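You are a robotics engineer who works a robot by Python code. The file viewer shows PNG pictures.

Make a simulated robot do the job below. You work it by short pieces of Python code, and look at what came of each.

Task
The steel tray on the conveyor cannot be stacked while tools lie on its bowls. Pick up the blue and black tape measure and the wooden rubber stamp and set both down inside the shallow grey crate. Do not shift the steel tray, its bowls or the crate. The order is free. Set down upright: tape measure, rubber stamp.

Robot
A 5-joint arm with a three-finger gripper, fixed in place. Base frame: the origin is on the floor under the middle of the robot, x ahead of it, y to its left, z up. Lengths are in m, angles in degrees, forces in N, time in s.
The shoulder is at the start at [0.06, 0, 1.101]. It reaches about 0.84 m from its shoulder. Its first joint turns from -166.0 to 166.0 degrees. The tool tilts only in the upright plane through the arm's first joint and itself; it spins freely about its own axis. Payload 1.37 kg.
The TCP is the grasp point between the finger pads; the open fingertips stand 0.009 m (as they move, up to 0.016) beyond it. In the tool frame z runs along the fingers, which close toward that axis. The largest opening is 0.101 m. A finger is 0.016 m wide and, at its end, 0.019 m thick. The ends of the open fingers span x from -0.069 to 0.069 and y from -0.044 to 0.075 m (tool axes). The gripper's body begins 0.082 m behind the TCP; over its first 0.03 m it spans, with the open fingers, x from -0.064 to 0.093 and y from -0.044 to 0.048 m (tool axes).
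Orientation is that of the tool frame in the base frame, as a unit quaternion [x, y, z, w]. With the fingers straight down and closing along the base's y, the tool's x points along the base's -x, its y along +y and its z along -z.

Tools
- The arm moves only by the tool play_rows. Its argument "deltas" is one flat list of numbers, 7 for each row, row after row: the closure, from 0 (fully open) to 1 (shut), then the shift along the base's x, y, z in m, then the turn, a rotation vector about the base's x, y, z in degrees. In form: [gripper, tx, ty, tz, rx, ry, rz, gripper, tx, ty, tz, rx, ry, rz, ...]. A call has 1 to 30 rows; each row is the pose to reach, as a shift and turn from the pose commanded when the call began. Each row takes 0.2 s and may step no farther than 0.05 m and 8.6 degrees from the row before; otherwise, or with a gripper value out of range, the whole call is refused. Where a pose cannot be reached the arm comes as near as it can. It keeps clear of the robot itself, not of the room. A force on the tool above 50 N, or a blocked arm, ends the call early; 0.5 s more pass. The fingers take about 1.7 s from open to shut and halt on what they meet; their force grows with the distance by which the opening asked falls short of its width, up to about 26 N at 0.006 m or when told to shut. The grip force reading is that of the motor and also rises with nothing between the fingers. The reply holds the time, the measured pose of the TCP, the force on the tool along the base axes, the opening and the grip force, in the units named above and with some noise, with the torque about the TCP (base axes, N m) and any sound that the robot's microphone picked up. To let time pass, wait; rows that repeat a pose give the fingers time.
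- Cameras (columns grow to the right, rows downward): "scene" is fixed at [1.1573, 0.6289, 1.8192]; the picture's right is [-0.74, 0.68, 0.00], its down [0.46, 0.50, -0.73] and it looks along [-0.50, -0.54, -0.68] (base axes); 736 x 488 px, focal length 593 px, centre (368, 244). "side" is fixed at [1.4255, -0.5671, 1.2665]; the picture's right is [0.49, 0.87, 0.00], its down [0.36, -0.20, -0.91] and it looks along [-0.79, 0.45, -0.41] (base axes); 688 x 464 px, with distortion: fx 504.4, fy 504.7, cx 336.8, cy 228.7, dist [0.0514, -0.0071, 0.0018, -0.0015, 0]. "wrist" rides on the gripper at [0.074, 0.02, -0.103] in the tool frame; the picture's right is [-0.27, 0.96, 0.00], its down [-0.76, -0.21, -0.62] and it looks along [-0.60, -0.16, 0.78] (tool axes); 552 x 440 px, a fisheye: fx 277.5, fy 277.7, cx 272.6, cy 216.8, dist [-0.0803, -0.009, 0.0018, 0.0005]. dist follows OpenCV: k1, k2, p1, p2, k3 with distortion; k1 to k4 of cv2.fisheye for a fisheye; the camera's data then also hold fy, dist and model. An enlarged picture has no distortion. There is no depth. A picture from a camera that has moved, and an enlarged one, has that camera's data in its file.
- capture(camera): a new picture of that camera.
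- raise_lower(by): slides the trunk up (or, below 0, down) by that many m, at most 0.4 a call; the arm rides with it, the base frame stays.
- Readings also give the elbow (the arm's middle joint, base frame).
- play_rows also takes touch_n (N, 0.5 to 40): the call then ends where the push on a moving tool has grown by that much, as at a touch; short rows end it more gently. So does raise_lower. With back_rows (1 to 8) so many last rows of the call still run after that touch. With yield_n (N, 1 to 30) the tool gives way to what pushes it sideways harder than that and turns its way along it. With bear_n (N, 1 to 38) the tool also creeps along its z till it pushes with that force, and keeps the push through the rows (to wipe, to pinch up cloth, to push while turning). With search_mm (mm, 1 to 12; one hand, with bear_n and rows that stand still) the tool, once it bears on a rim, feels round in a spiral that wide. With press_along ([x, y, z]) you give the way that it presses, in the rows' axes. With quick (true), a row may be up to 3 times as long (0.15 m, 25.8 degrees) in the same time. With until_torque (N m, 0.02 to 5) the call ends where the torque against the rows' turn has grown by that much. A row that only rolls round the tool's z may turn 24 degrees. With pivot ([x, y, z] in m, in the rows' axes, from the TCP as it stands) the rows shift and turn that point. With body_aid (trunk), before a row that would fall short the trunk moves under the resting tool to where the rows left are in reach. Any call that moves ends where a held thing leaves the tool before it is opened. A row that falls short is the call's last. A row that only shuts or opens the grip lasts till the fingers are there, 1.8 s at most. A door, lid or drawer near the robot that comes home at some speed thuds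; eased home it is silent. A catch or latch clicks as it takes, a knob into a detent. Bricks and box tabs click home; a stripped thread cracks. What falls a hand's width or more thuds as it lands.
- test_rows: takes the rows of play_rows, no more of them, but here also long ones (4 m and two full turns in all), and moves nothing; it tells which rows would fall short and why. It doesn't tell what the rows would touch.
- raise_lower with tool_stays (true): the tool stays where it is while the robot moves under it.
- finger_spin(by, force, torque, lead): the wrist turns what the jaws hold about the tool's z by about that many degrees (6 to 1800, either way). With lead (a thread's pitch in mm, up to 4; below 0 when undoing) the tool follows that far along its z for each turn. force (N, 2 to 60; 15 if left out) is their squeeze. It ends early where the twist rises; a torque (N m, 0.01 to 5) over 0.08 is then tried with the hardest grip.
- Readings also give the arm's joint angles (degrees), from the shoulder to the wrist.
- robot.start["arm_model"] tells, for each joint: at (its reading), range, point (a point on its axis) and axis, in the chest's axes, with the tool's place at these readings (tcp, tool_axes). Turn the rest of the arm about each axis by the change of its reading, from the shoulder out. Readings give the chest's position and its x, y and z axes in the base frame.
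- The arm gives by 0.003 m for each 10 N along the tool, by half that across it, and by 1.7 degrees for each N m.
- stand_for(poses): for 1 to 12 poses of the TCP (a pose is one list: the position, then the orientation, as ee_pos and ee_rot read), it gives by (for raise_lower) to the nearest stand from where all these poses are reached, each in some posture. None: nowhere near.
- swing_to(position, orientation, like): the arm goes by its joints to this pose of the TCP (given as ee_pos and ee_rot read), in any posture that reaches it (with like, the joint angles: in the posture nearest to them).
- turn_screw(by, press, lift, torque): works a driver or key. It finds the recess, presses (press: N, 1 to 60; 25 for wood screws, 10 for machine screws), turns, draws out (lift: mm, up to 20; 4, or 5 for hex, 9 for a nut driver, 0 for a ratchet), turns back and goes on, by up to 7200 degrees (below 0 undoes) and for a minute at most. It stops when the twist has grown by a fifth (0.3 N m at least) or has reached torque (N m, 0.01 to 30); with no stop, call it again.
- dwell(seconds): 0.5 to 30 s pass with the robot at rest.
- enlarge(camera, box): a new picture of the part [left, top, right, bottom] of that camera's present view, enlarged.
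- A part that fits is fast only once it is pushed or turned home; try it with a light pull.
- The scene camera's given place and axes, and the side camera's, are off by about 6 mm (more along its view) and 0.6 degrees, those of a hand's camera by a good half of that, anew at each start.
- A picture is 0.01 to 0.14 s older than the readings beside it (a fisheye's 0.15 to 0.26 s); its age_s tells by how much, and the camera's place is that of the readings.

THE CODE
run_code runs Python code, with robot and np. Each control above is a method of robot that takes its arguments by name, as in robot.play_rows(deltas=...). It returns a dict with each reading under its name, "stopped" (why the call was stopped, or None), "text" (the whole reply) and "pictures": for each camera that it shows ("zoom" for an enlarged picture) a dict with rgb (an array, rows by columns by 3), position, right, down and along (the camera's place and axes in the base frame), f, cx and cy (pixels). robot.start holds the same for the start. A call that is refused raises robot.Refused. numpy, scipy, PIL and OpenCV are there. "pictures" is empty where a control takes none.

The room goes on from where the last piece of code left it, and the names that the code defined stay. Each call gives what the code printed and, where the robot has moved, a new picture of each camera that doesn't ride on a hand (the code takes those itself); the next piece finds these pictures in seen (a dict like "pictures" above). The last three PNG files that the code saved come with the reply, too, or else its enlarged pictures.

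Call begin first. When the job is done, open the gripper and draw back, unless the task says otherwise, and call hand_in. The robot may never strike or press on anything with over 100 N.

Request:
begin()

```text
The code runs in /workdir/runs/start0.
t: 0.0
ee_pos: [0.2742, -0.244, 1.0604]
ee_rot: [0.0, 1.0, 0.0, 0.0]
contact_force: [0.4, -0.3, 0.1]
ft_torque: [0.01, 0.0, 0.0]
grip_width: 0.0984
grip_force: 0.1
joint angles: [48.7, 10.5, 0.0, 116.9, 0.0, 52.7, -48.7]
elbow: [0.1233, -0.074, 1.4267]
trunk travel left (down, up): [-0.5, 0.09]
chest position: [-0.0022, -0.0001, 1.1004]
chest axes: [[1.0, -0.0002, 0.0006], [0.0002, 1.0, -0.0001], [-0.0006, 0.0001, 1.0]]
at 0 s; pictures: scene, side
```

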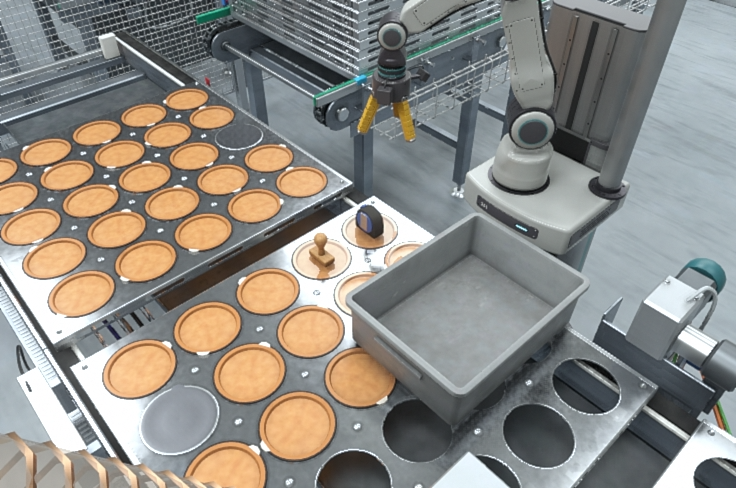

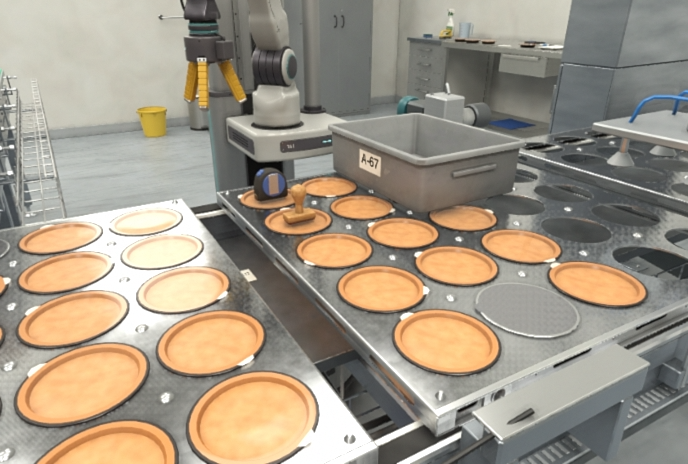

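```python
import numpy as np, cv2
from PIL import Image
print({k:(v if k!='pictures' else None) for k,v in robot.start.items() if k not in('text',)})
for k,p in robot.start['pictures'].items():
    print(k,{a:b for a,b in p.items() if a!='rgb'})
z1=robot.enlarge(camera='scene',box=[290,185,420,285])
z2=robot.enlarge(camera='side',box=[230,150,350,245])
w=robot.capture(camera='wrist')
Image.fromarray(z1['pictures']['zoom']['rgb']).save('z1.png')
Image.fromarray(z2['pictures']['zoom']['rgb']).save('z2.png')
Image.fromarray(w['pictures']['wrist']['rgb']).save('w.png')
for z in (z1['pictures']['zoom'],z2['pictures']['zoom'],w['pictures']['wrist']):
    print({a:b for a,b in z.items() if a!='rgb'},z['rgb'].shape)
```

```text
{'stopped': None, 't': 0.0, 'ee_pos': [0.2742, -0.244, 1.0604], 'ee_rot': [0.0, 1.0, 0.0, 0.0], 'contact_force': [0.4, -0.3, 0.1], 'ft_torque': [0.01, 0.0, 0.0], 'grip_width': 0.0984, 'grip_force': 0.1, 'joint angles': [48.7, 10.5, 0.0, 116.9, 0.0, 52.7, -48.7], 'elbow': [0.1233, -0.074, 1.4267], 'trunk travel left (down, up)': [-0.5, 0.09], 'chest position': [-0.0022, -0.0001, 1.1004], 'chest axes': [[1.0, -0.0002, 0.0006], [0.0002, 1.0, -0.0001], [-0.0006, 0.0001, 1.0]], 'pictures': None, 'arm_model': {'at': [48.75, 10.46, 0.0, 116.85, 0.0, 52.69, -48.73], 'range': [[-164.0, 164.0], [-84.0, 118.0], [0.0, 0.0], [2.0, 147.0], [0.0, 0.0], [-115.0, 115.0], [-172.0, 172.0]], 'point': [[0.0606, -0.0001, -0.1563], [0.0607, -0.0001, 0.0], [0.0729, -0.014, 0.0997], [0.124, -0.0722, 0.3258], [0.1821, -0.1385, 0.3025], [0.276, -0.2455, 0.194], [0.2759, -0.2455, 0.124]], 'axis': [[-0.0006, 0.0001, -1.0], [0.7518, 0.6594, -0.0004], [0.0, 0.0, 0.0], [0.7518, 0.6594, -0.0004], [0.0, 0.0, 0.0], [0.7518, 0.6594, -0.0004], [-0.0006, 0.0002, -1.0]], 'slides': [False, False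, False, False, False, False, False], 'tcp': [0.2758, -0.2455, -0.0409], 'tool_axes': [[-1.0, 0.0003, 0.0006], [0.0003, 1.0, 0.0002], [-0.0006, 0.0002, -1.0]]}}
scene {'position': array([1.1573, 0.6289, 1.8192]), 'right': array([-0.7365,  0.6765,  0.    ]), 'down': array([ 0.459 ,  0.4997, -0.7346]), 'along': array([-0.4969, -0.541 , -0.6785]), 'f': 592.7, 'cx': 368.0, 'cy': 244.0, 'age_s': 0.027}
wrist {'position': array([ 0.2016, -0.2242,  1.1624]), 'right': array([2.649e-01, 9.643e-01, 7.000e-04]), 'down': array([ 0.756 , -0.2081,  0.6206]), 'along': array([ 0.5985, -0.1638, -0.7841]), 'f': 277.5, 'cx': 272.6, 'cy': 216.8, 'fy': 277.7, 'dist': array([-0.0803, -0.009 ,  0.0018,  0.0005]), 'model': 'fisheye', 'age_s': 0.219}
side {'position': array([ 1.4255, -0.5671,  1.2665]), 'right': array([0.4899, 0.8718, 0.    ]), 'down': array([ 0.3581, -0.2012, -0.9118]), 'along': array([-0.7949,  0.4466, -0.4107]), 'f': 504.4, 'cx': 336.8, 'cy': 228.7, 'fy': 504.7, 'dist': array([ 0.0514, -0.0071,  0.0018, -0.0015,  0.    ]), 'model': 'radial', 'age_s': 0.037}
{'position': array([1.1573, 0.6289, 1.8192]), 'right': array([-0.7365,  0.6765,  0.    ]), 'down': array([ 0.459 ,  0.4997, -0.7346]), 'along': array([-0.4969, -0.541 , -0.6785]), 'f': 2892.5, 'cx': 431.4, 'cy': 287.9, 'age_s': 0.027} (488, 736, 3)
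{'position': array([ 1.4255, -0.5671,  1.2665]), 'right': array([0.4899, 0.8718, 0.    ]), 'down': array([ 0.3581, -0.2012, -0.9118]), 'along': array([-0.7949,  0.4466, -0.4107]), 'f': 2439.1, 'cx': 569.5, 'cy': 379.9, 'age_s': 0.037} (459, 688, 3)
{'position': array([ 0.2016, -0.2242,  1.1624]), 'right': array([2.649e-01, 9.643e-01, 7.000e-04]), 'down': array([ 0.756 , -0.2081,  0.6206]), 'along': array([ 0.5985, -0.1638, -0.7841]), 'f': 277.5, 'cx': 272.6, 'cy': 216.8, 'fy': 277.7, 'dist': array([-0.0803, -0.009 ,  0.0018,  0.0005]), 'model': 'fisheye', 'age_s': 0.219} (440, 552, 3)
at 0 s; pictures: z1.png, z2.png, w.png
```

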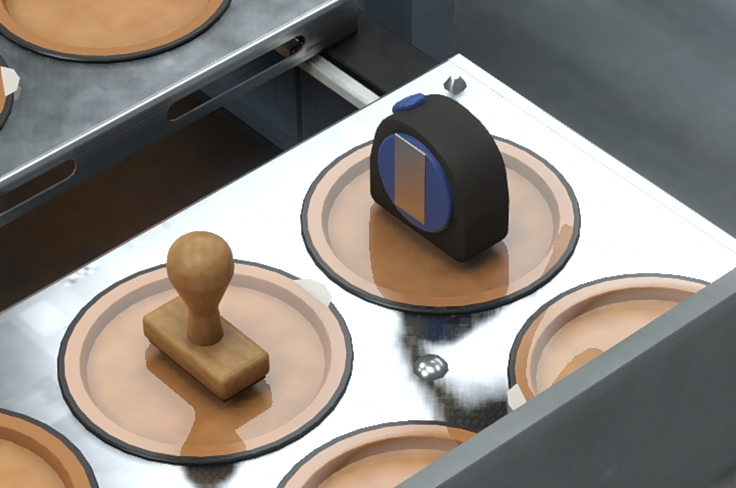

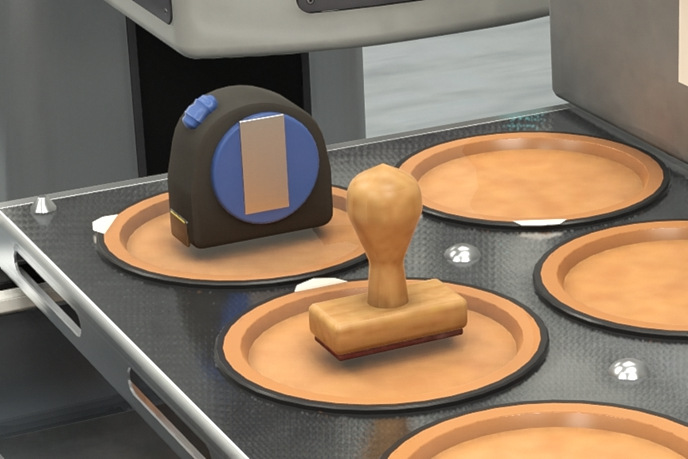

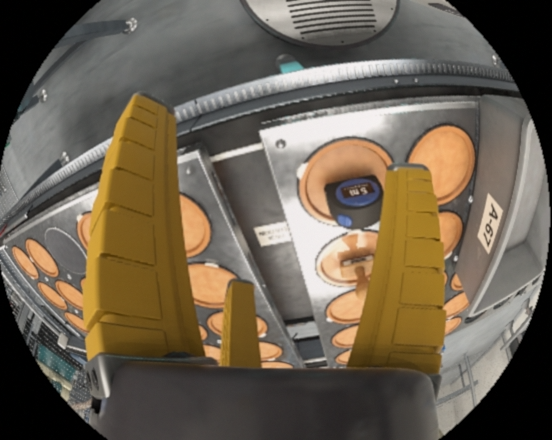

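```python
def ray(p,u,v):
    fx=p['f'];fy=p.get('fy',fx)
    m=p.get('model')
    K=np.array([[fx,0,p['cx']],[0,fy,p['cy']],[0,0,1.]])
    if m=='fisheye':
        x,y=cv2.fisheye.undistortPoints(np.array([[[u,v]]],float),K,np.array(p['dist'],float))[0,0]
    elif m=='radial':
        x,y=cv2.undistortPoints(np.array([[[u,v]]],float),K,np.array(p['dist'],float))[0,0]
    else:
        x,y=(u-p['cx'])/fx,(v-p['cy'])/fy
    d=np.array(p['along'])+x*np.array(p['right'])+y*np.array(p['down'])
    return np.array(p['position'],float),d/np.linalg.norm(d)
def proj(p,P):
    P=np.atleast_2d(np.array(P,float))-p['position']
    C=np.stack([P@p['right'],P@p['down'],P@p['along']],1)
    fx=p['f'];fy=p.get('fy',fx);m=p.get('model')
    K=np.array([[fx,0,p['cx']],[0,fy,p['cy']],[0,0,1.]])
    if m=='fisheye':
        return cv2.fisheye.projectPoints(C[None],np.zeros(3),np.zeros(3),K,np.array(p['dist'],float))[0][0]
    d=np.array(p['dist'],float) if m=='radial' else np.zeros(5)
    return cv2.projectPoints(C,np.zeros(3),np.zeros(3),K,d)[0][:,0]
def tri(*obs):
    A=np.zeros((3,3));b=np.zeros(3);rs=[]
    for p,u,v in obs:
        o,d=ray(p,u,v);M=np.eye(3)-np.outer(d,d);A+=M;b+=M@o;rs.append((o,d))
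    X=np.linalg.solve(A,b)
    return X.round(4),[round(float(np.linalg.norm(np.cross(X-o,d))),4) for o,d in rs]
def onz(p,u,v,z):
    o,d=ray(p,u,v);return (o+d*(z-o[2])/d[2]).round(4)
Z1=z1['pictures']['zoom'];Z2=z2['pictures']['zoom']
S0=robot.start['pictures']['scene'];D0=robot.start['pictures']['side']
print('knob',tri((Z1,200,264),(Z2,385,200)))
print('tape button',tri((Z1,409,102),(Z2,199,110)))
print('clip top L',tri((Z1,394,134),(Z2,240,121)))
print('clip top R',tri((Z1,425,154),(Z2,284,115)))
print('clip bot L',tri((Z1,396,205),(Z2,246,214)))
print('clip bot R',tri((Z1,424,225),(Z2,289,208)))
print('pin',tri((Z1,455,84),(Z2,43,205)))
print('bolt',tri((Z1,430,367),(Z2,461,254)))
print('stamp corner',tri((Z1,224,385),(Z2,466,298)))
print('stamp corner',tri((Z1,145,320),(Z2,333,326)))
print('crate',tri((S0,476,213),(D0,331,127)))
print('crate',tri((S0,347,297),(D0,420,163)))
print('crate',tri((S0,459,394),(D0,524,142)))
print('crate',tri((S0,588,280),(D0,415,114)))
z3=robot.enlarge(camera='scene',box=[330,195,610,430])['pictures']['zoom']
z4=robot.enlarge(camera='side',box=[315,95,535,225])['pictures']['zoom']
Image.fromarray(z3['rgb']).save('z3.png');Image.fromarray(z4['rgb']).save('z4.png')
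z5=robot.enlarge(camera='side',box=[160,0,280,120])['pictures']['zoom']
Image.fromarray(z5['rgb']).save('z5.png')
```

```text
knob (array([ 0.5673, -0.1712,  0.9224]), [0.0008, 0.0008])
tape button (array([ 0.4169, -0.1935,  0.9222]), [0.0005, 0.0005])
clip top L (array([ 0.4374, -0.1818,  0.9208]), [0.0008, 0.0008])
clip top R (array([ 0.4366, -0.1603,  0.9204]), [0.0003, 0.0003])
clip bot L (array([ 0.4371, -0.1811,  0.8757]), [0.0011, 0.0011])
clip bot R (array([ 0.4374, -0.1603,  0.8754]), [0.0005, 0.0005])
pin (array([ 0.3368, -0.2459,  0.8598]), [0.0009, 0.0009])
bolt (array([ 0.4904, -0.098 ,  0.8583]), [0.0011, 0.0011])
stamp corner (array([ 0.5808, -0.1408,  0.8767]), [0.002, 0.002])
stamp corner (array([ 0.5798, -0.2011,  0.8759]), [0.0022, 0.0022])
crate (array([0.2981, 0.0472, 0.9758]), [0.0032, 0.0032])
crate (array([0.6727, 0.042 , 0.9784]), [0.001, 0.001])
crate (array([0.6763, 0.3264, 0.9818]), [0.0025, 0.0025])
crate (array([0.2891, 0.3249, 0.9756]), [0.0017, 0.0017])
at 0 s; pictures: z3.png, z4.png, z5.png
```

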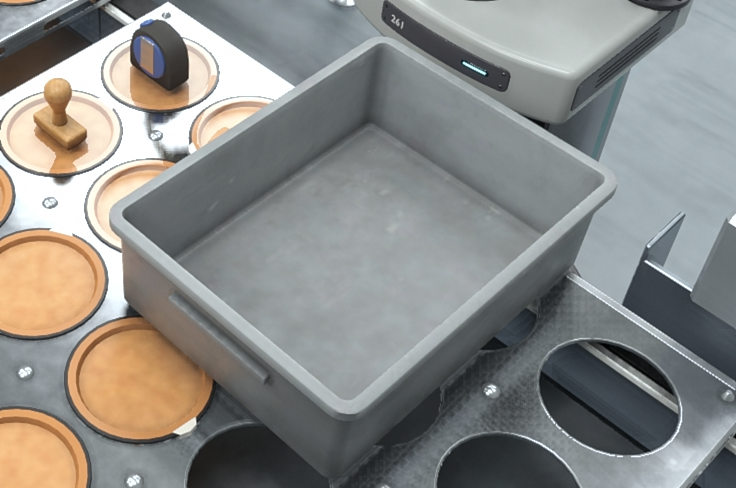

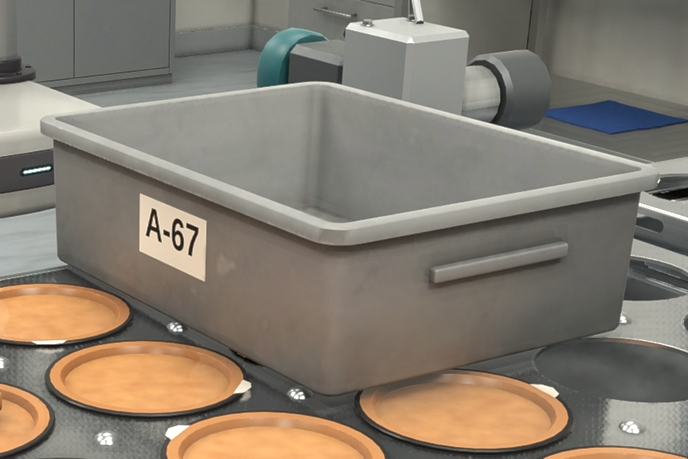

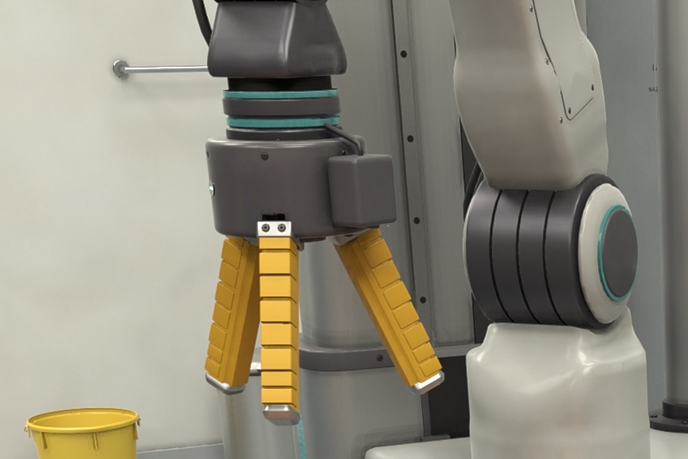

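```python
from scipy.spatial.transform import Rotation as R
cmd={'p':np.array([0.2742,-0.244,1.0604]),'yaw':0.0,'g':0.0}
def show(r):
    print({k:r[k] for k in ('t','ee_pos','ee_rot','contact_force','ft_torque','grip_width','grip_force','joint angles','stopped') if k in r}, [ (k,r[k]) for k in r if 'sound' in k])
def move(p=None,yaw=None,g=None,step=0.025,astep=7,hold=0,test=False,**kw):
    p=cmd['p'] if p is None else np.array(p,float); yaw=cmd['yaw'] if yaw is None else yaw; g=cmd['g'] if g is None else g
    d=p-cmd['p'];dy=yaw-cmd['yaw']
    n=max(1,int(np.ceil(max(np.linalg.norm(d)/step,abs(dy)/astep))))
    assert n+hold<=30,n
    rows=[]
    for i in list(range(1,n+1))+[n]*hold:
        s=i/n; rows+=[g,*(d*s),0,0,dy*s]
    rows=[float(x) for x in rows]
    if test: return robot.test_rows(deltas=rows)
    r=robot.play_rows(deltas=rows,**kw)
    cmd['g']=g
    if r['stopped']:
        print('STOPPED',r['text']); cmd['p']=np.array(r['ee_pos']); 
        cmd['yaw']=yaw if dy==0 else yawof(r['ee_rot'])
    else:
        cmd['p']=p.copy();cmd['yaw']=yaw
    show(r);return r
def yawof(q):
    M=R.from_quat(q).as_matrix(); return float(np.degrees(np.arctan2(-M[0,1],M[1,1])))
def cap(name=None,cam='wrist',scale=2):
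    p=robot.capture(camera=cam)['pictures'][cam]
    if name:
        im=Image.fromarray(p['rgb']); im.resize((im.width*scale,im.height*scale),Image.LANCZOS).save(name+'.png')
    return p
def zoom(cam,box,name=None):
    p=robot.enlarge(camera=cam,box=[int(b) for b in box])['pictures']['zoom']
    if name: Image.fromarray(p['rgb']).save(name+'.png')
    return p
print(move([0.42,-0.168,1.04],90,test=True)['text'])
r=move([0.42,-0.168,1.04],90,hold=2)
print(r['text'])
W1=cap('w1')
print({a:b for a,b in W1.items() if a!='rgb'})
```

```text
every row is in reach
{'t': 3.2, 'ee_pos': [0.4203, -0.167, 1.0397], 'ee_rot': [0.708, -0.706, -0.001, 0.001], 'contact_force': [0.2, 0.0, 0.5], 'ft_torque': [0.01, -0.01, 0.01], 'grip_width': 0.0984, 'grip_force': 0.1, 'joint angles': [25.0, 22.8, 0.0, 102.6, 0.0, 54.7, -115.2], 'stopped': None} []
t: 3.2
ee_pos: [0.4203, -0.167, 1.0397]
ee_rot: [0.708, -0.706, -0.001, 0.001]
contact_force: [0.2, 0.0, 0.5]
mean force: [0.08, -0.23, -0.18]
ft_torque: [0.01, -0.01, 0.01]
grip_width: 0.0984
grip_force: 0.1
joint angles: [25.0, 22.8, 0.0, 102.6, 0.0, 54.7, -115.2]
elbow: [0.2086, -0.0722, 1.4025]
joints allow a turn about the tool's z of: [280.0, -50.0]
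trunk travel left (down, up): [-0.5, 0.09]
chest position: [-0.0017, 0.0001, 1.1004]
chest axes: [[1.0, 0.0, 0.0002], [0.0, 1.0, -0.0003], [-0.0002, 0.0003, 1.0]]
{'position': array([ 0.4012, -0.2411,  1.1438]), 'right': array([-9.651e-01,  2.618e-01,  9.000e-04]), 'down': array([0.2055, 0.7556, 0.622 ]), 'along': array([ 0.1621,  0.6005, -0.7831]), 'f': 277.5, 'cx': 272.6, 'cy': 216.8, 'fy': 277.7, 'dist': array([-0.0803, -0.009 ,  0.0018,  0.0005]), 'model': 'fisheye', 'age_s': 0.224}
at 3 s; pictures: scene, side, w1.png
```

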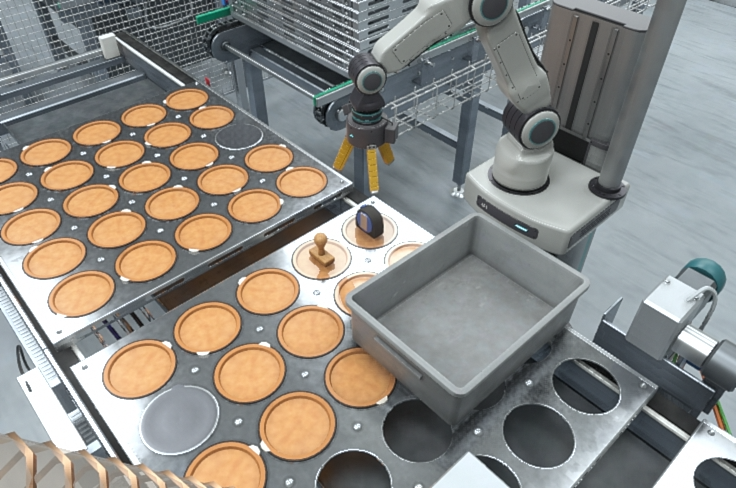

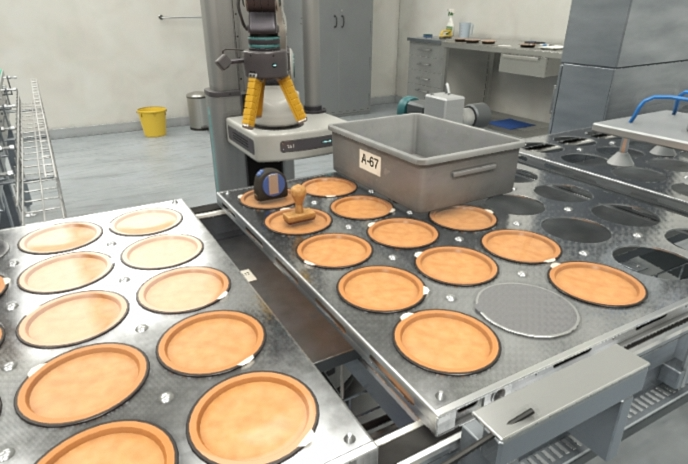

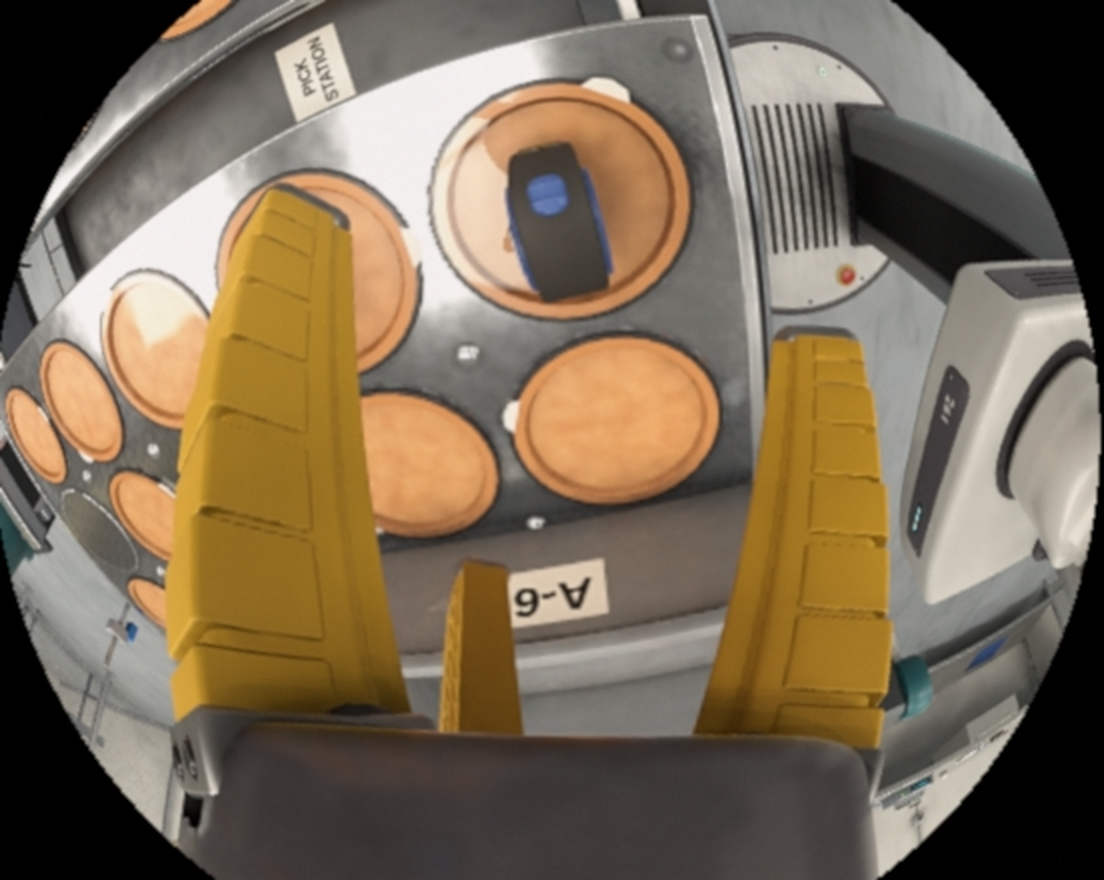

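```python
WZ1=zoom('wrist',[210,30,350,170],'wz1')
r=move(g=1.0,hold=2)
ee=np.array(r['ee_pos'])
u,v=proj(S0,ee)[0];print(u,v); A=zoom('scene',[u-60,v-65,u+60,v+25],'a')
u,v=proj(D0,ee)[0];print(u,v); B=zoom('side',[u-60,v-65,u+60,v+25],'b')
print(proj(A,ee),proj(B,ee))
Wc=cap(None);print(proj(Wc,ee))
ab=np.vstack([cv2.resize(A['rgb'],(A['rgb'].shape[1],A['rgb'].shape[0])),np.pad(B['rgb'],((0,0),(0,max(0,A['rgb'].shape[1]-B['rgb'].shape[1])),(0,0)))[:,:A['rgb'].shape[1]]])
print(A['rgb'].shape,B['rgb'].shape)
```

```text
{'t': 5.3, 'ee_pos': [0.4202, -0.1675, 1.0399], 'ee_rot': [0.708, -0.706, 0.0, 0.0], 'contact_force': [-0.3, 0.5, 0.4], 'ft_torque': [0.03, 0.03, 0.0], 'grip_width': 0.0, 'grip_force': 21.5, 'joint angles': [25.1, 22.8, 0.0, 102.6, 0.0, 54.7, -115.2], 'stopped': None} []
369.8370773926035 170.76983183993173
268.64826431537455 118.22680171520078
[[372.56150334 356.61135912]] [[346.5636557  331.45483575]]
[[273.67859081 209.53671475]]
(488, 736, 3) (459, 688, 3)
at 5 s; pictures: scene, side, wz1.png, a.png, b.png
```

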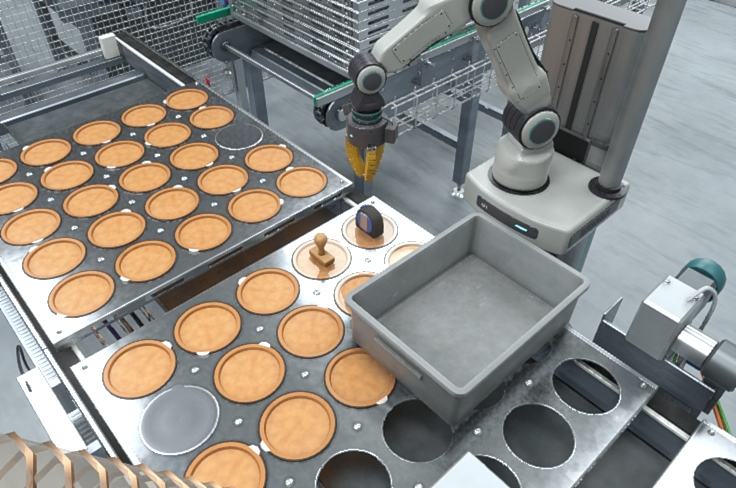

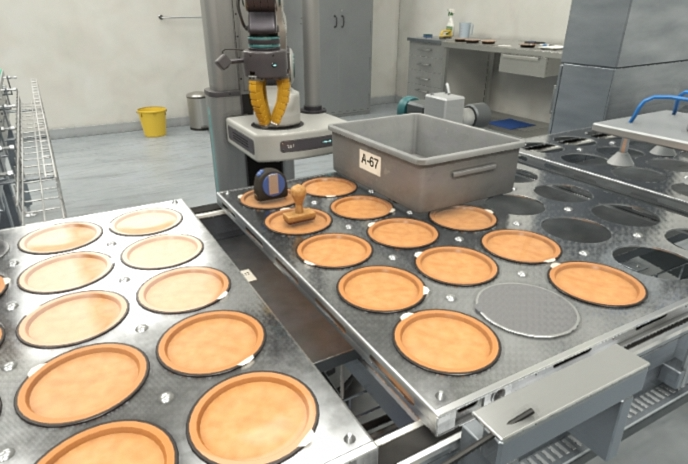

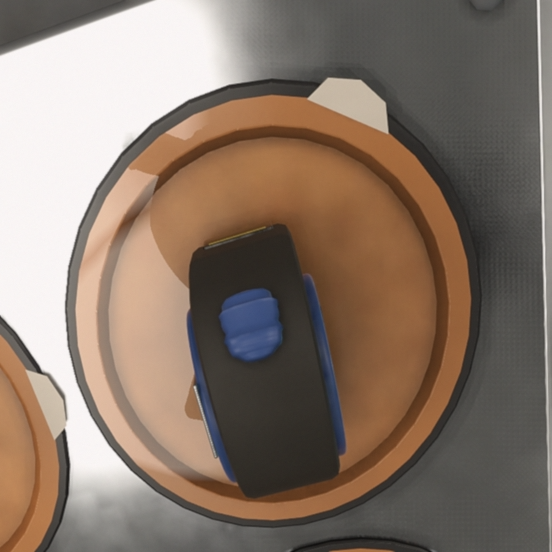

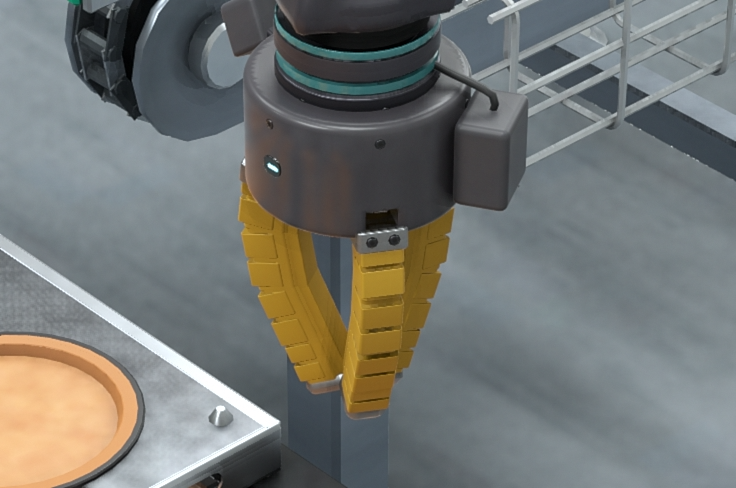

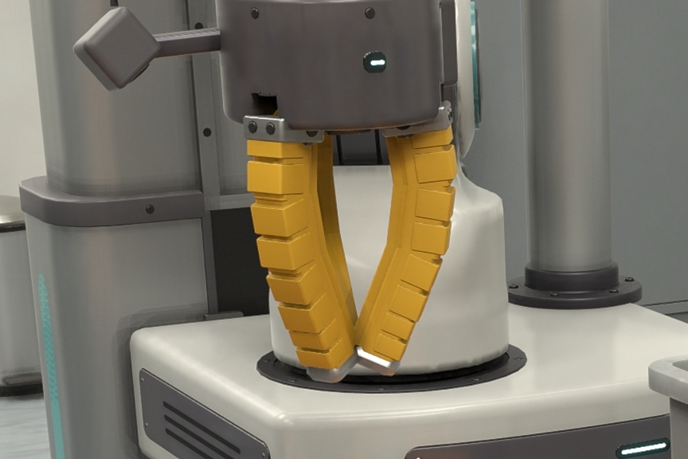

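```python
print('tip',tri((A,357,380),(B,352,358)),ee)
r=move(g=0.55,hold=2)
u,v=proj(D0,ee)[0]; B2=zoom('side',[u-60,v-65,u+60,v+25],'b2')
Wh=cap('wh')
r=move(g=0.0,hold=2)
r=move([0.567,-0.168,1.04],90,hold=3)
W2=cap('w2')
```

```text
tip (array([ 0.4276, -0.1689,  1.0307]), [0.0002, 0.0002]) [ 0.4202 -0.1675  1.0399]
{'t': 6.5, 'ee_pos': [0.4198, -0.1669, 1.0401], 'ee_rot': [0.708, -0.706, 0.0, 0.0], 'contact_force': [0.1, -0.1, -0.4], 'ft_torque': [0.04, 0.02, 0.0], 'grip_width': 0.0445, 'grip_force': 3.4, 'joint angles': [25.0, 22.6, 0.0, 102.8, 0.0, 54.6, -115.1], 'stopped': None} []
{'t': 8.0, 'ee_pos': [0.42, -0.1669, 1.0392], 'ee_rot': [0.708, -0.706, 0.0, 0.0], 'contact_force': [0.0, -0.1, 0.1], 'ft_torque': [0.0, 0.02, -0.03], 'grip_width': 0.0982, 'grip_force': 0.0, 'joint angles': [25.0, 22.7, 0.0, 102.8, 0.0, 54.4, -115.1], 'stopped': None} []
{'t': 9.8, 'ee_pos': [0.5691, -0.1682, 1.0377], 'ee_rot': [0.708, -0.706, 0.0, 0.0], 'contact_force': [-1.0, 0.5, 0.1], 'ft_torque': [-0.01, 0.03, 0.0], 'grip_width': 0.0982, 'grip_force': 0.1, 'joint angles': [18.3, 47.3, 0.0, 57.0, 0.0, 75.8, -108.4], 'stopped': None} []
at 10 s; pictures: scene, side, b2.png, wh.png, w2.png
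```

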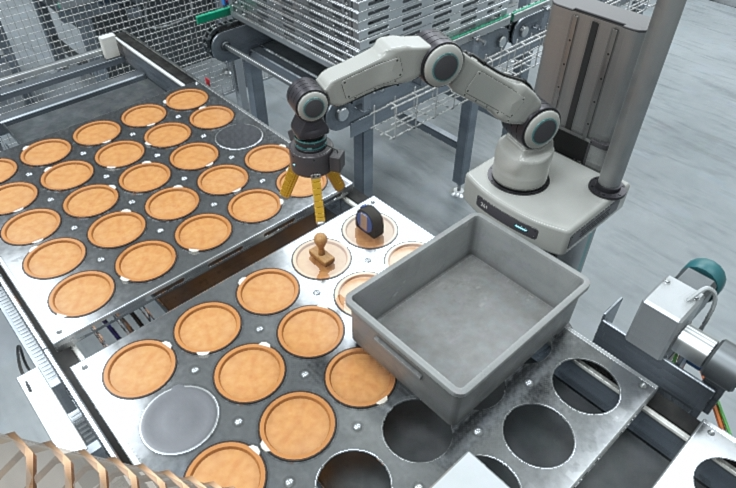

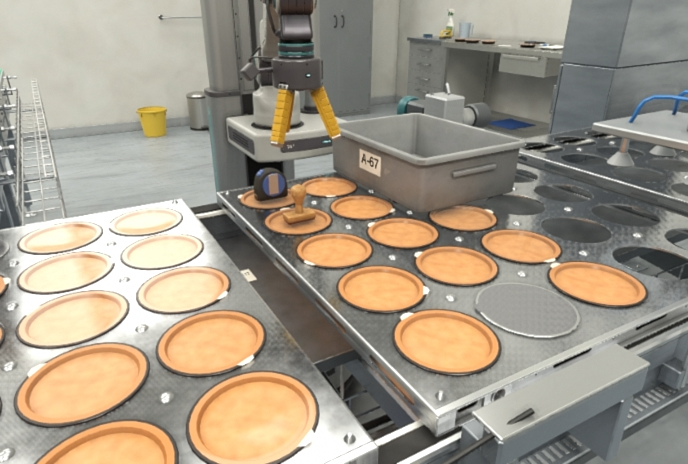

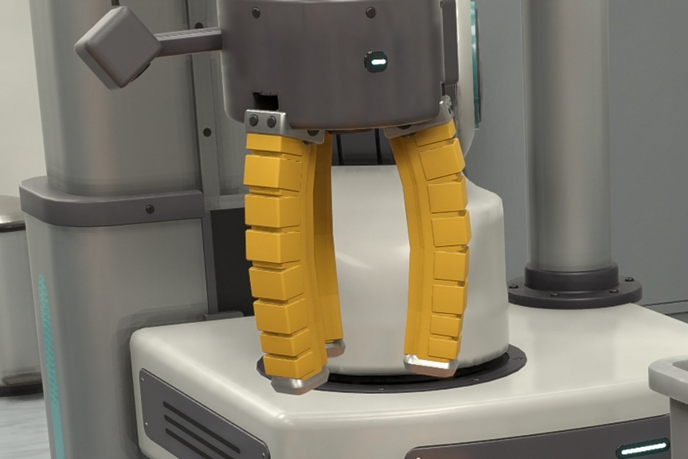

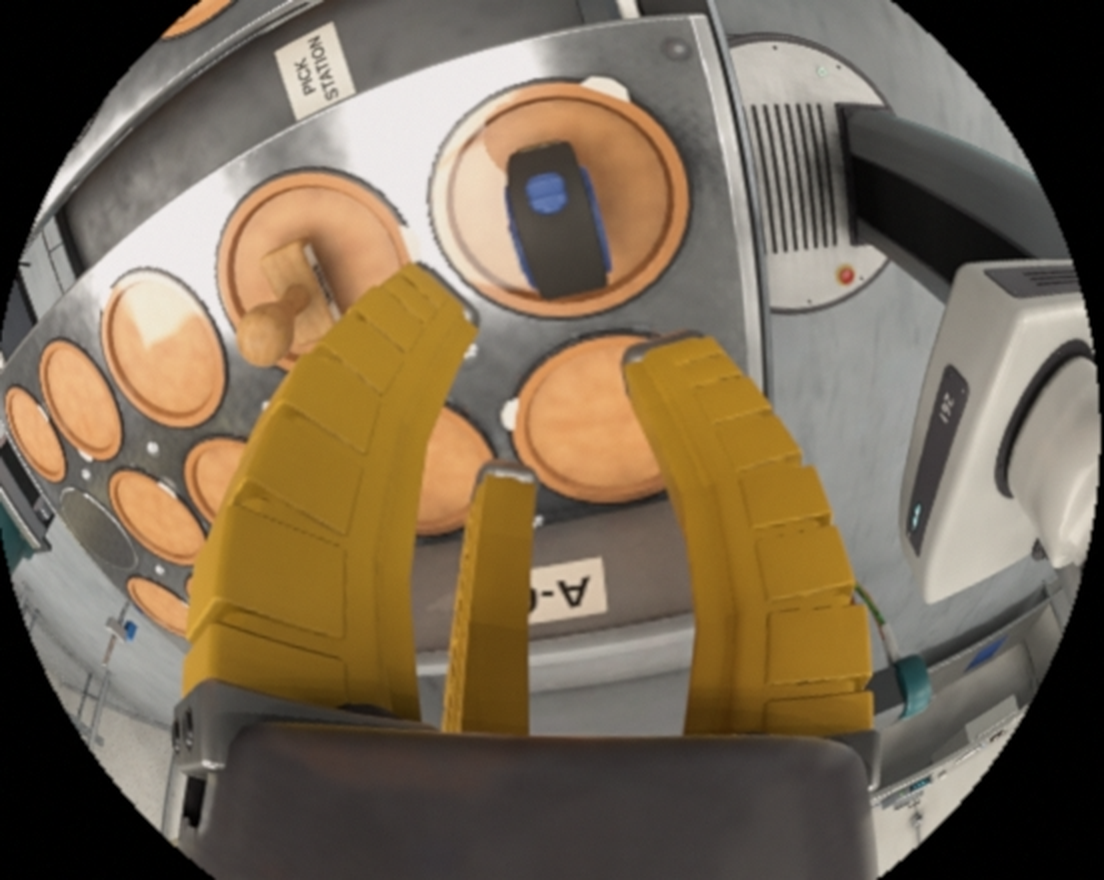

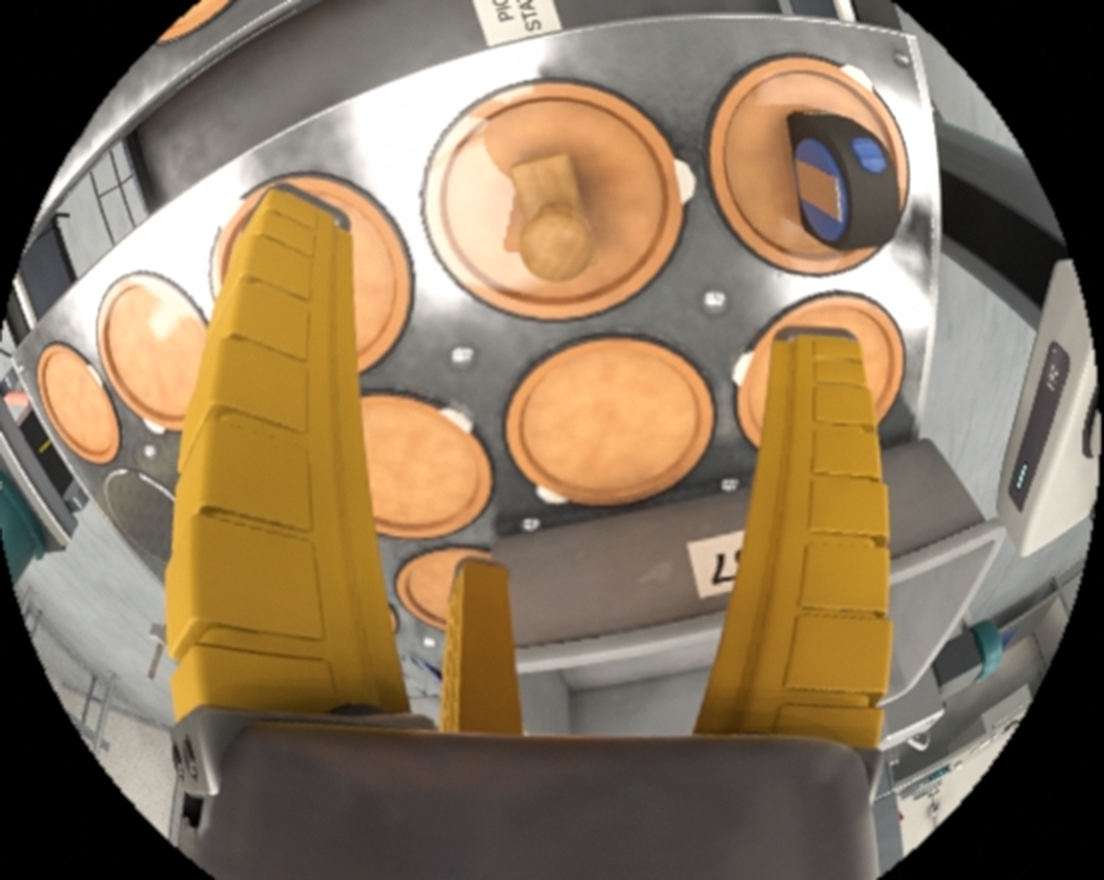

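```python
WZ2=zoom('wrist',[210,30,350,170],'wz2')
WZ2t=zoom('wrist',[350,20,470,140],'wz2t')
r=move([0.567,-0.168,1.04],-90,hold=3)
WZ3=zoom('wrist',[210,30,350,170],'wz3')
W3=cap(None)
```

```text
{'t': 15.8, 'ee_pos': [0.5685, -0.1692, 1.0404], 'ee_rot': [0.708, 0.706, -0.002, -0.001], 'contact_force': [-0.1, -0.2, 0.0], 'ft_torque': [0.02, 0.0, -0.04], 'grip_width': 0.0982, 'grip_force': 0.2, 'joint angles': [18.5, 47.5, 0.0, 56.3, 0.0, 76.5, 71.6], 'stopped': None} []
at 16 s; pictures: scene, side, wz2.png, wz2t.png, wz3.png
```

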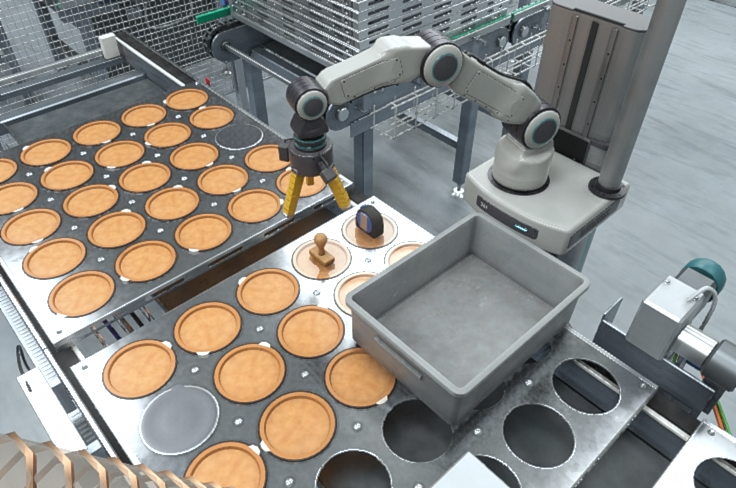

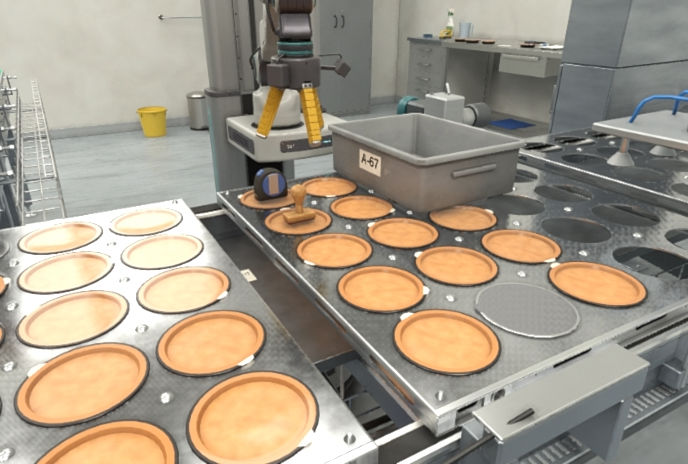

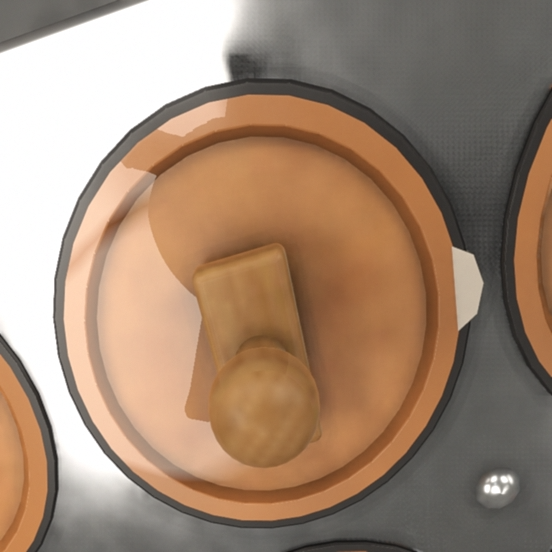

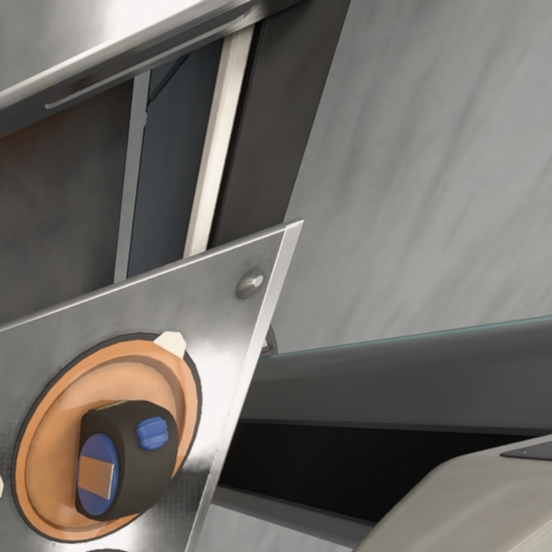

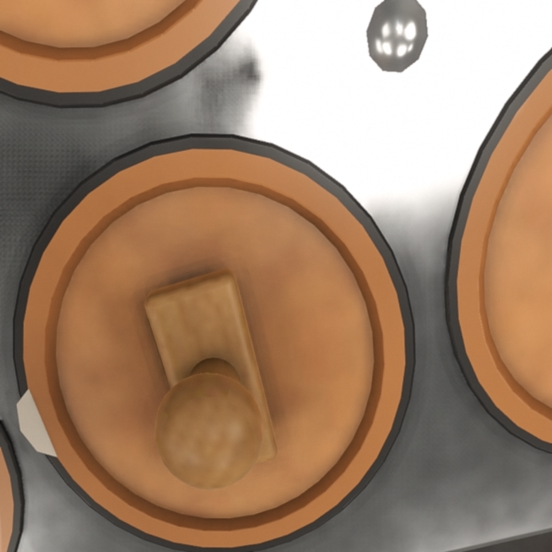

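```python
r=move([0.42,-0.168,1.04],-90,hold=3)
WZ4=zoom('wrist',[210,30,350,170],'wz4')
W4=cap('w4')
```

```text
{'t': 17.7, 'ee_pos': [0.4194, -0.1698, 1.0398], 'ee_rot': [0.708, 0.706, -0.001, 0.0], 'contact_force': [0.0, 0.6, 0.2], 'ft_torque': [0.01, 0.02, 0.04], 'grip_width': 0.0982, 'grip_force': 0.1, 'joint angles': [25.3, 22.7, 0.0, 102.7, 0.0, 54.7, 64.7], 'stopped': None} []
at 18 s; pictures: scene, side, wz4.png, w4.png
```

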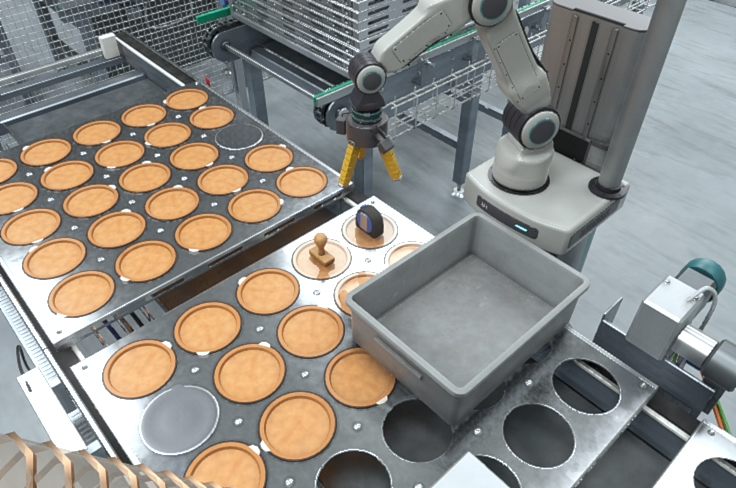

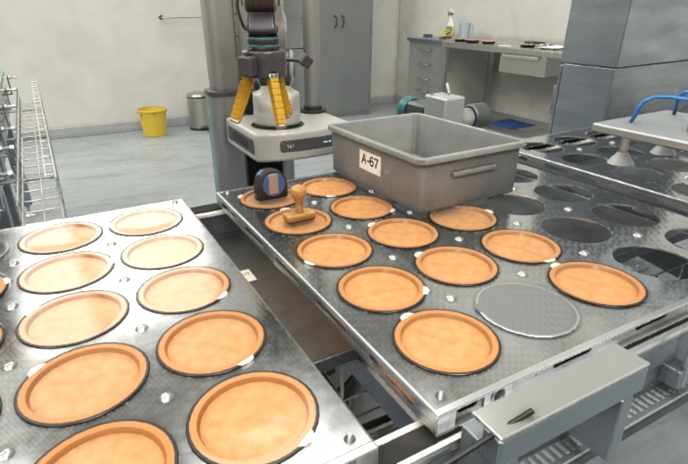

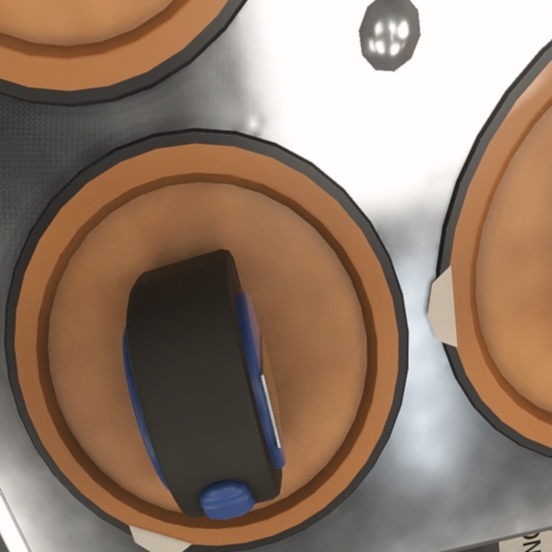

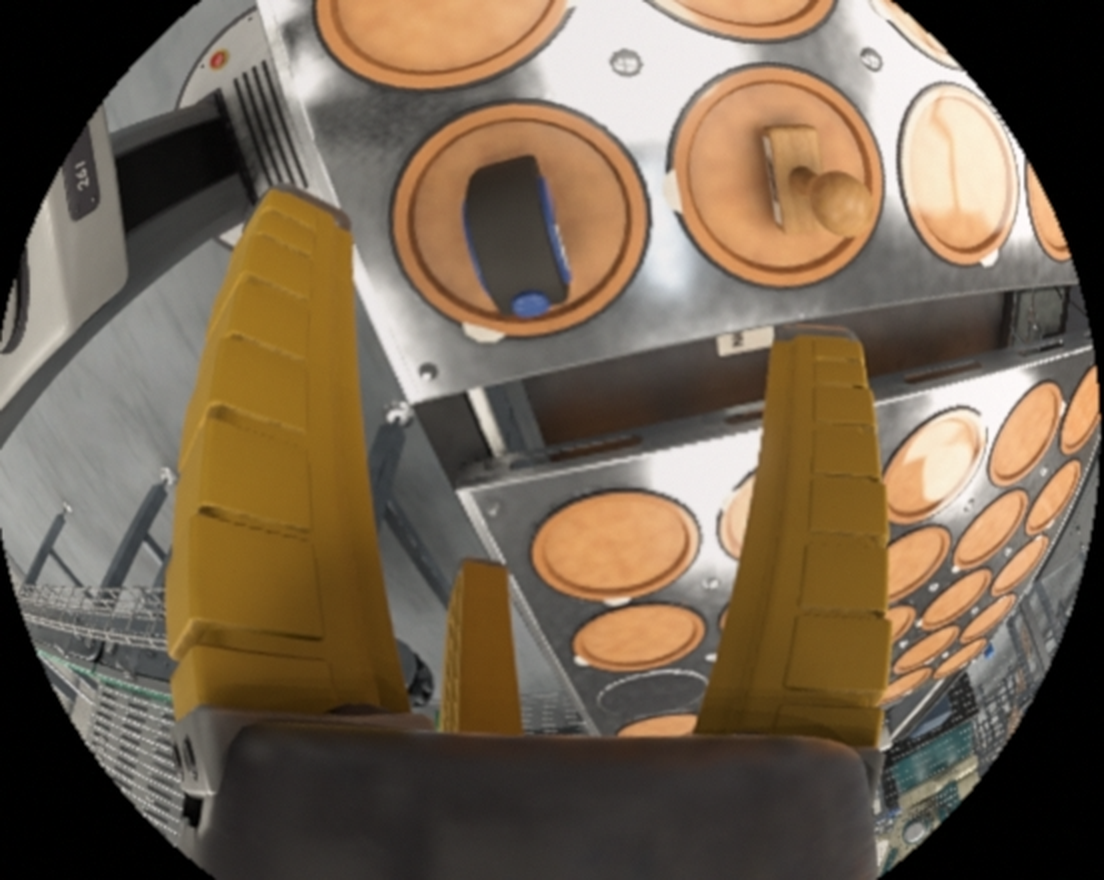

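```python
print('knob',tri((WZ2,264,407),(WZ3,208,430)), tri((WZ2,264,407),(WZ3,208,430),(W4,420,101.5),(Wh,132,167.5)))
o,d=ray(WZ2,210,407);o,d2=ray(WZ2,319,407);print('knob dia',np.linalg.norm(d-d2)*np.linalg.norm(o-np.array([0.562,-0.175,0.92])))
print('button',tri((WZ1,251,325),(WZ4,227,499)),tri((WZ1,251,325),(WZ2t,152,433)))
print('bolt',tri((WZ2,497,488),(WZ4,389,33)))
print('clip top -y',tri((WZ1,217,457),(WZ4,263,375)), tri((WZ1,195,386),(WZ4,279,446)))
for z in (0.915,0.92):
  print(z,'clip',onz(WZ1,217,457,z),onz(WZ1,195,386,z),onz(WZ4,263,375,z),onz(WZ4,279,446,z))
for z in (0.865,0.87):
  print(z,'bottom',onz(WZ1,193,249,z),onz(WZ1,288,224,z),onz(WZ4,140,273,z),onz(WZ4,232,249,z))
print('disc',onz(WZ1,189,320,0.9),onz(WZ1,313,280,0.9),onz(WZ1,345,450,0.9),onz(WZ4,123,340,0.9),onz(WZ4,246,295,0.9),onz(WZ4,284,460,.9))
print('stamp base',[onz(WZ2,*q,0.875) for q in ((194,268),(283,243),(321,438))],[onz(WZ3,*q,0.875) for q in ((145,297),(233,270),(275,456))])
def ortho(p,c,z,half=0.08,n=500):
    g=np.linspace(-half,half,n)
    X,Y=np.meshgrid(c[0]+g,c[1]-g)
    P=np.stack([X.ravel(),Y.ravel(),np.full(X.size,z)],1)
    uv=proj(p,P).astype(np.float32).reshape(n,n,2)
    im=cv2.remap(p['rgb'],uv[...,0],uv[...,1],cv2.INTER_LINEAR)
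    for k in range(-7,8):
        q=int(round((k*0.01+half)/(2*half)*(n-1)))
        ov=im.copy();cv2.line(ov,(q,0),(q,n),(0,255,0) if k else (255,0,0),1);cv2.line(ov,(0,q),(n,q),(0,255,0) if k else (255,0,0),1)
        im=cv2.addWeighted(ov,0.4,im,0.6,0)
    return im
Image.fromarray(np.hstack([ortho(WZ1,(0.41,-0.175),0.91),ortho(WZ4,(0.41,-0.175),0.91)])).save('o.png')
```

```text
knob (array([ 0.5602, -0.1695,  0.9259]), [0.0034, 0.0034]) (array([ 0.5597, -0.1702,  0.9251]), [0.0038, 0.0031, 0.004, 0.0032])
knob dia 0.030852259732137097
button (array([ 0.4106, -0.1902,  0.9289]), [0.0029, 0.0029]) (array([ 0.4136, -0.1904,  0.9245]), [0.0004, 0.0004])
bolt (array([ 0.4842, -0.0948,  0.8557]), [0.0036, 0.0036])
clip top -y (array([ 0.4296, -0.1584,  0.9286]), [0.0026, 0.0026]) (array([ 0.4294, -0.179 ,  0.928 ]), [0.0029, 0.0029])
0.915 clip [ 0.434  -0.1539  0.915 ] [ 0.4341 -0.1761  0.915 ] [ 0.4264 -0.1616  0.915 ] [ 0.4258 -0.1831  0.915 ]
0.92 clip [ 0.4333 -0.1558  0.92  ] [ 0.4334 -0.1775  0.92  ] [ 0.4267 -0.1601  0.92  ] [ 0.4261 -0.1811  0.92  ]
0.865 bottom [ 0.429  -0.2029  0.865 ] [ 0.3981 -0.2017  0.865 ] [ 0.3929 -0.1346  0.865 ] [ 0.4236 -0.1359  0.865 ]
0.87 bottom [ 0.4285 -0.2036  0.87  ] [ 0.3982 -0.2024  0.87  ] [ 0.3938 -0.1339  0.87  ] [ 0.4239 -0.1351  0.87  ]
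disc [ 0.4323 -0.1904  0.9   ] [ 0.3948 -0.1913  0.9   ] [ 0.3952 -0.1395  0.9   ] [ 0.3878 -0.1452  0.9   ] [ 0.4264 -0.1431  0.9   ] [ 0.4253 -0.1938  0.9   ]
stamp base [array([ 0.577 , -0.2009,  0.875 ]), array([ 0.5488, -0.2003,  0.875 ]), array([ 0.55 , -0.138,  0.875])] [array([ 0.5427, -0.1395,  0.875 ]), array([ 0.5719, -0.1396,  0.875 ]), array([ 0.5699, -0.2013,  0.875 ])]
at 18 s; pictures: o.png
```

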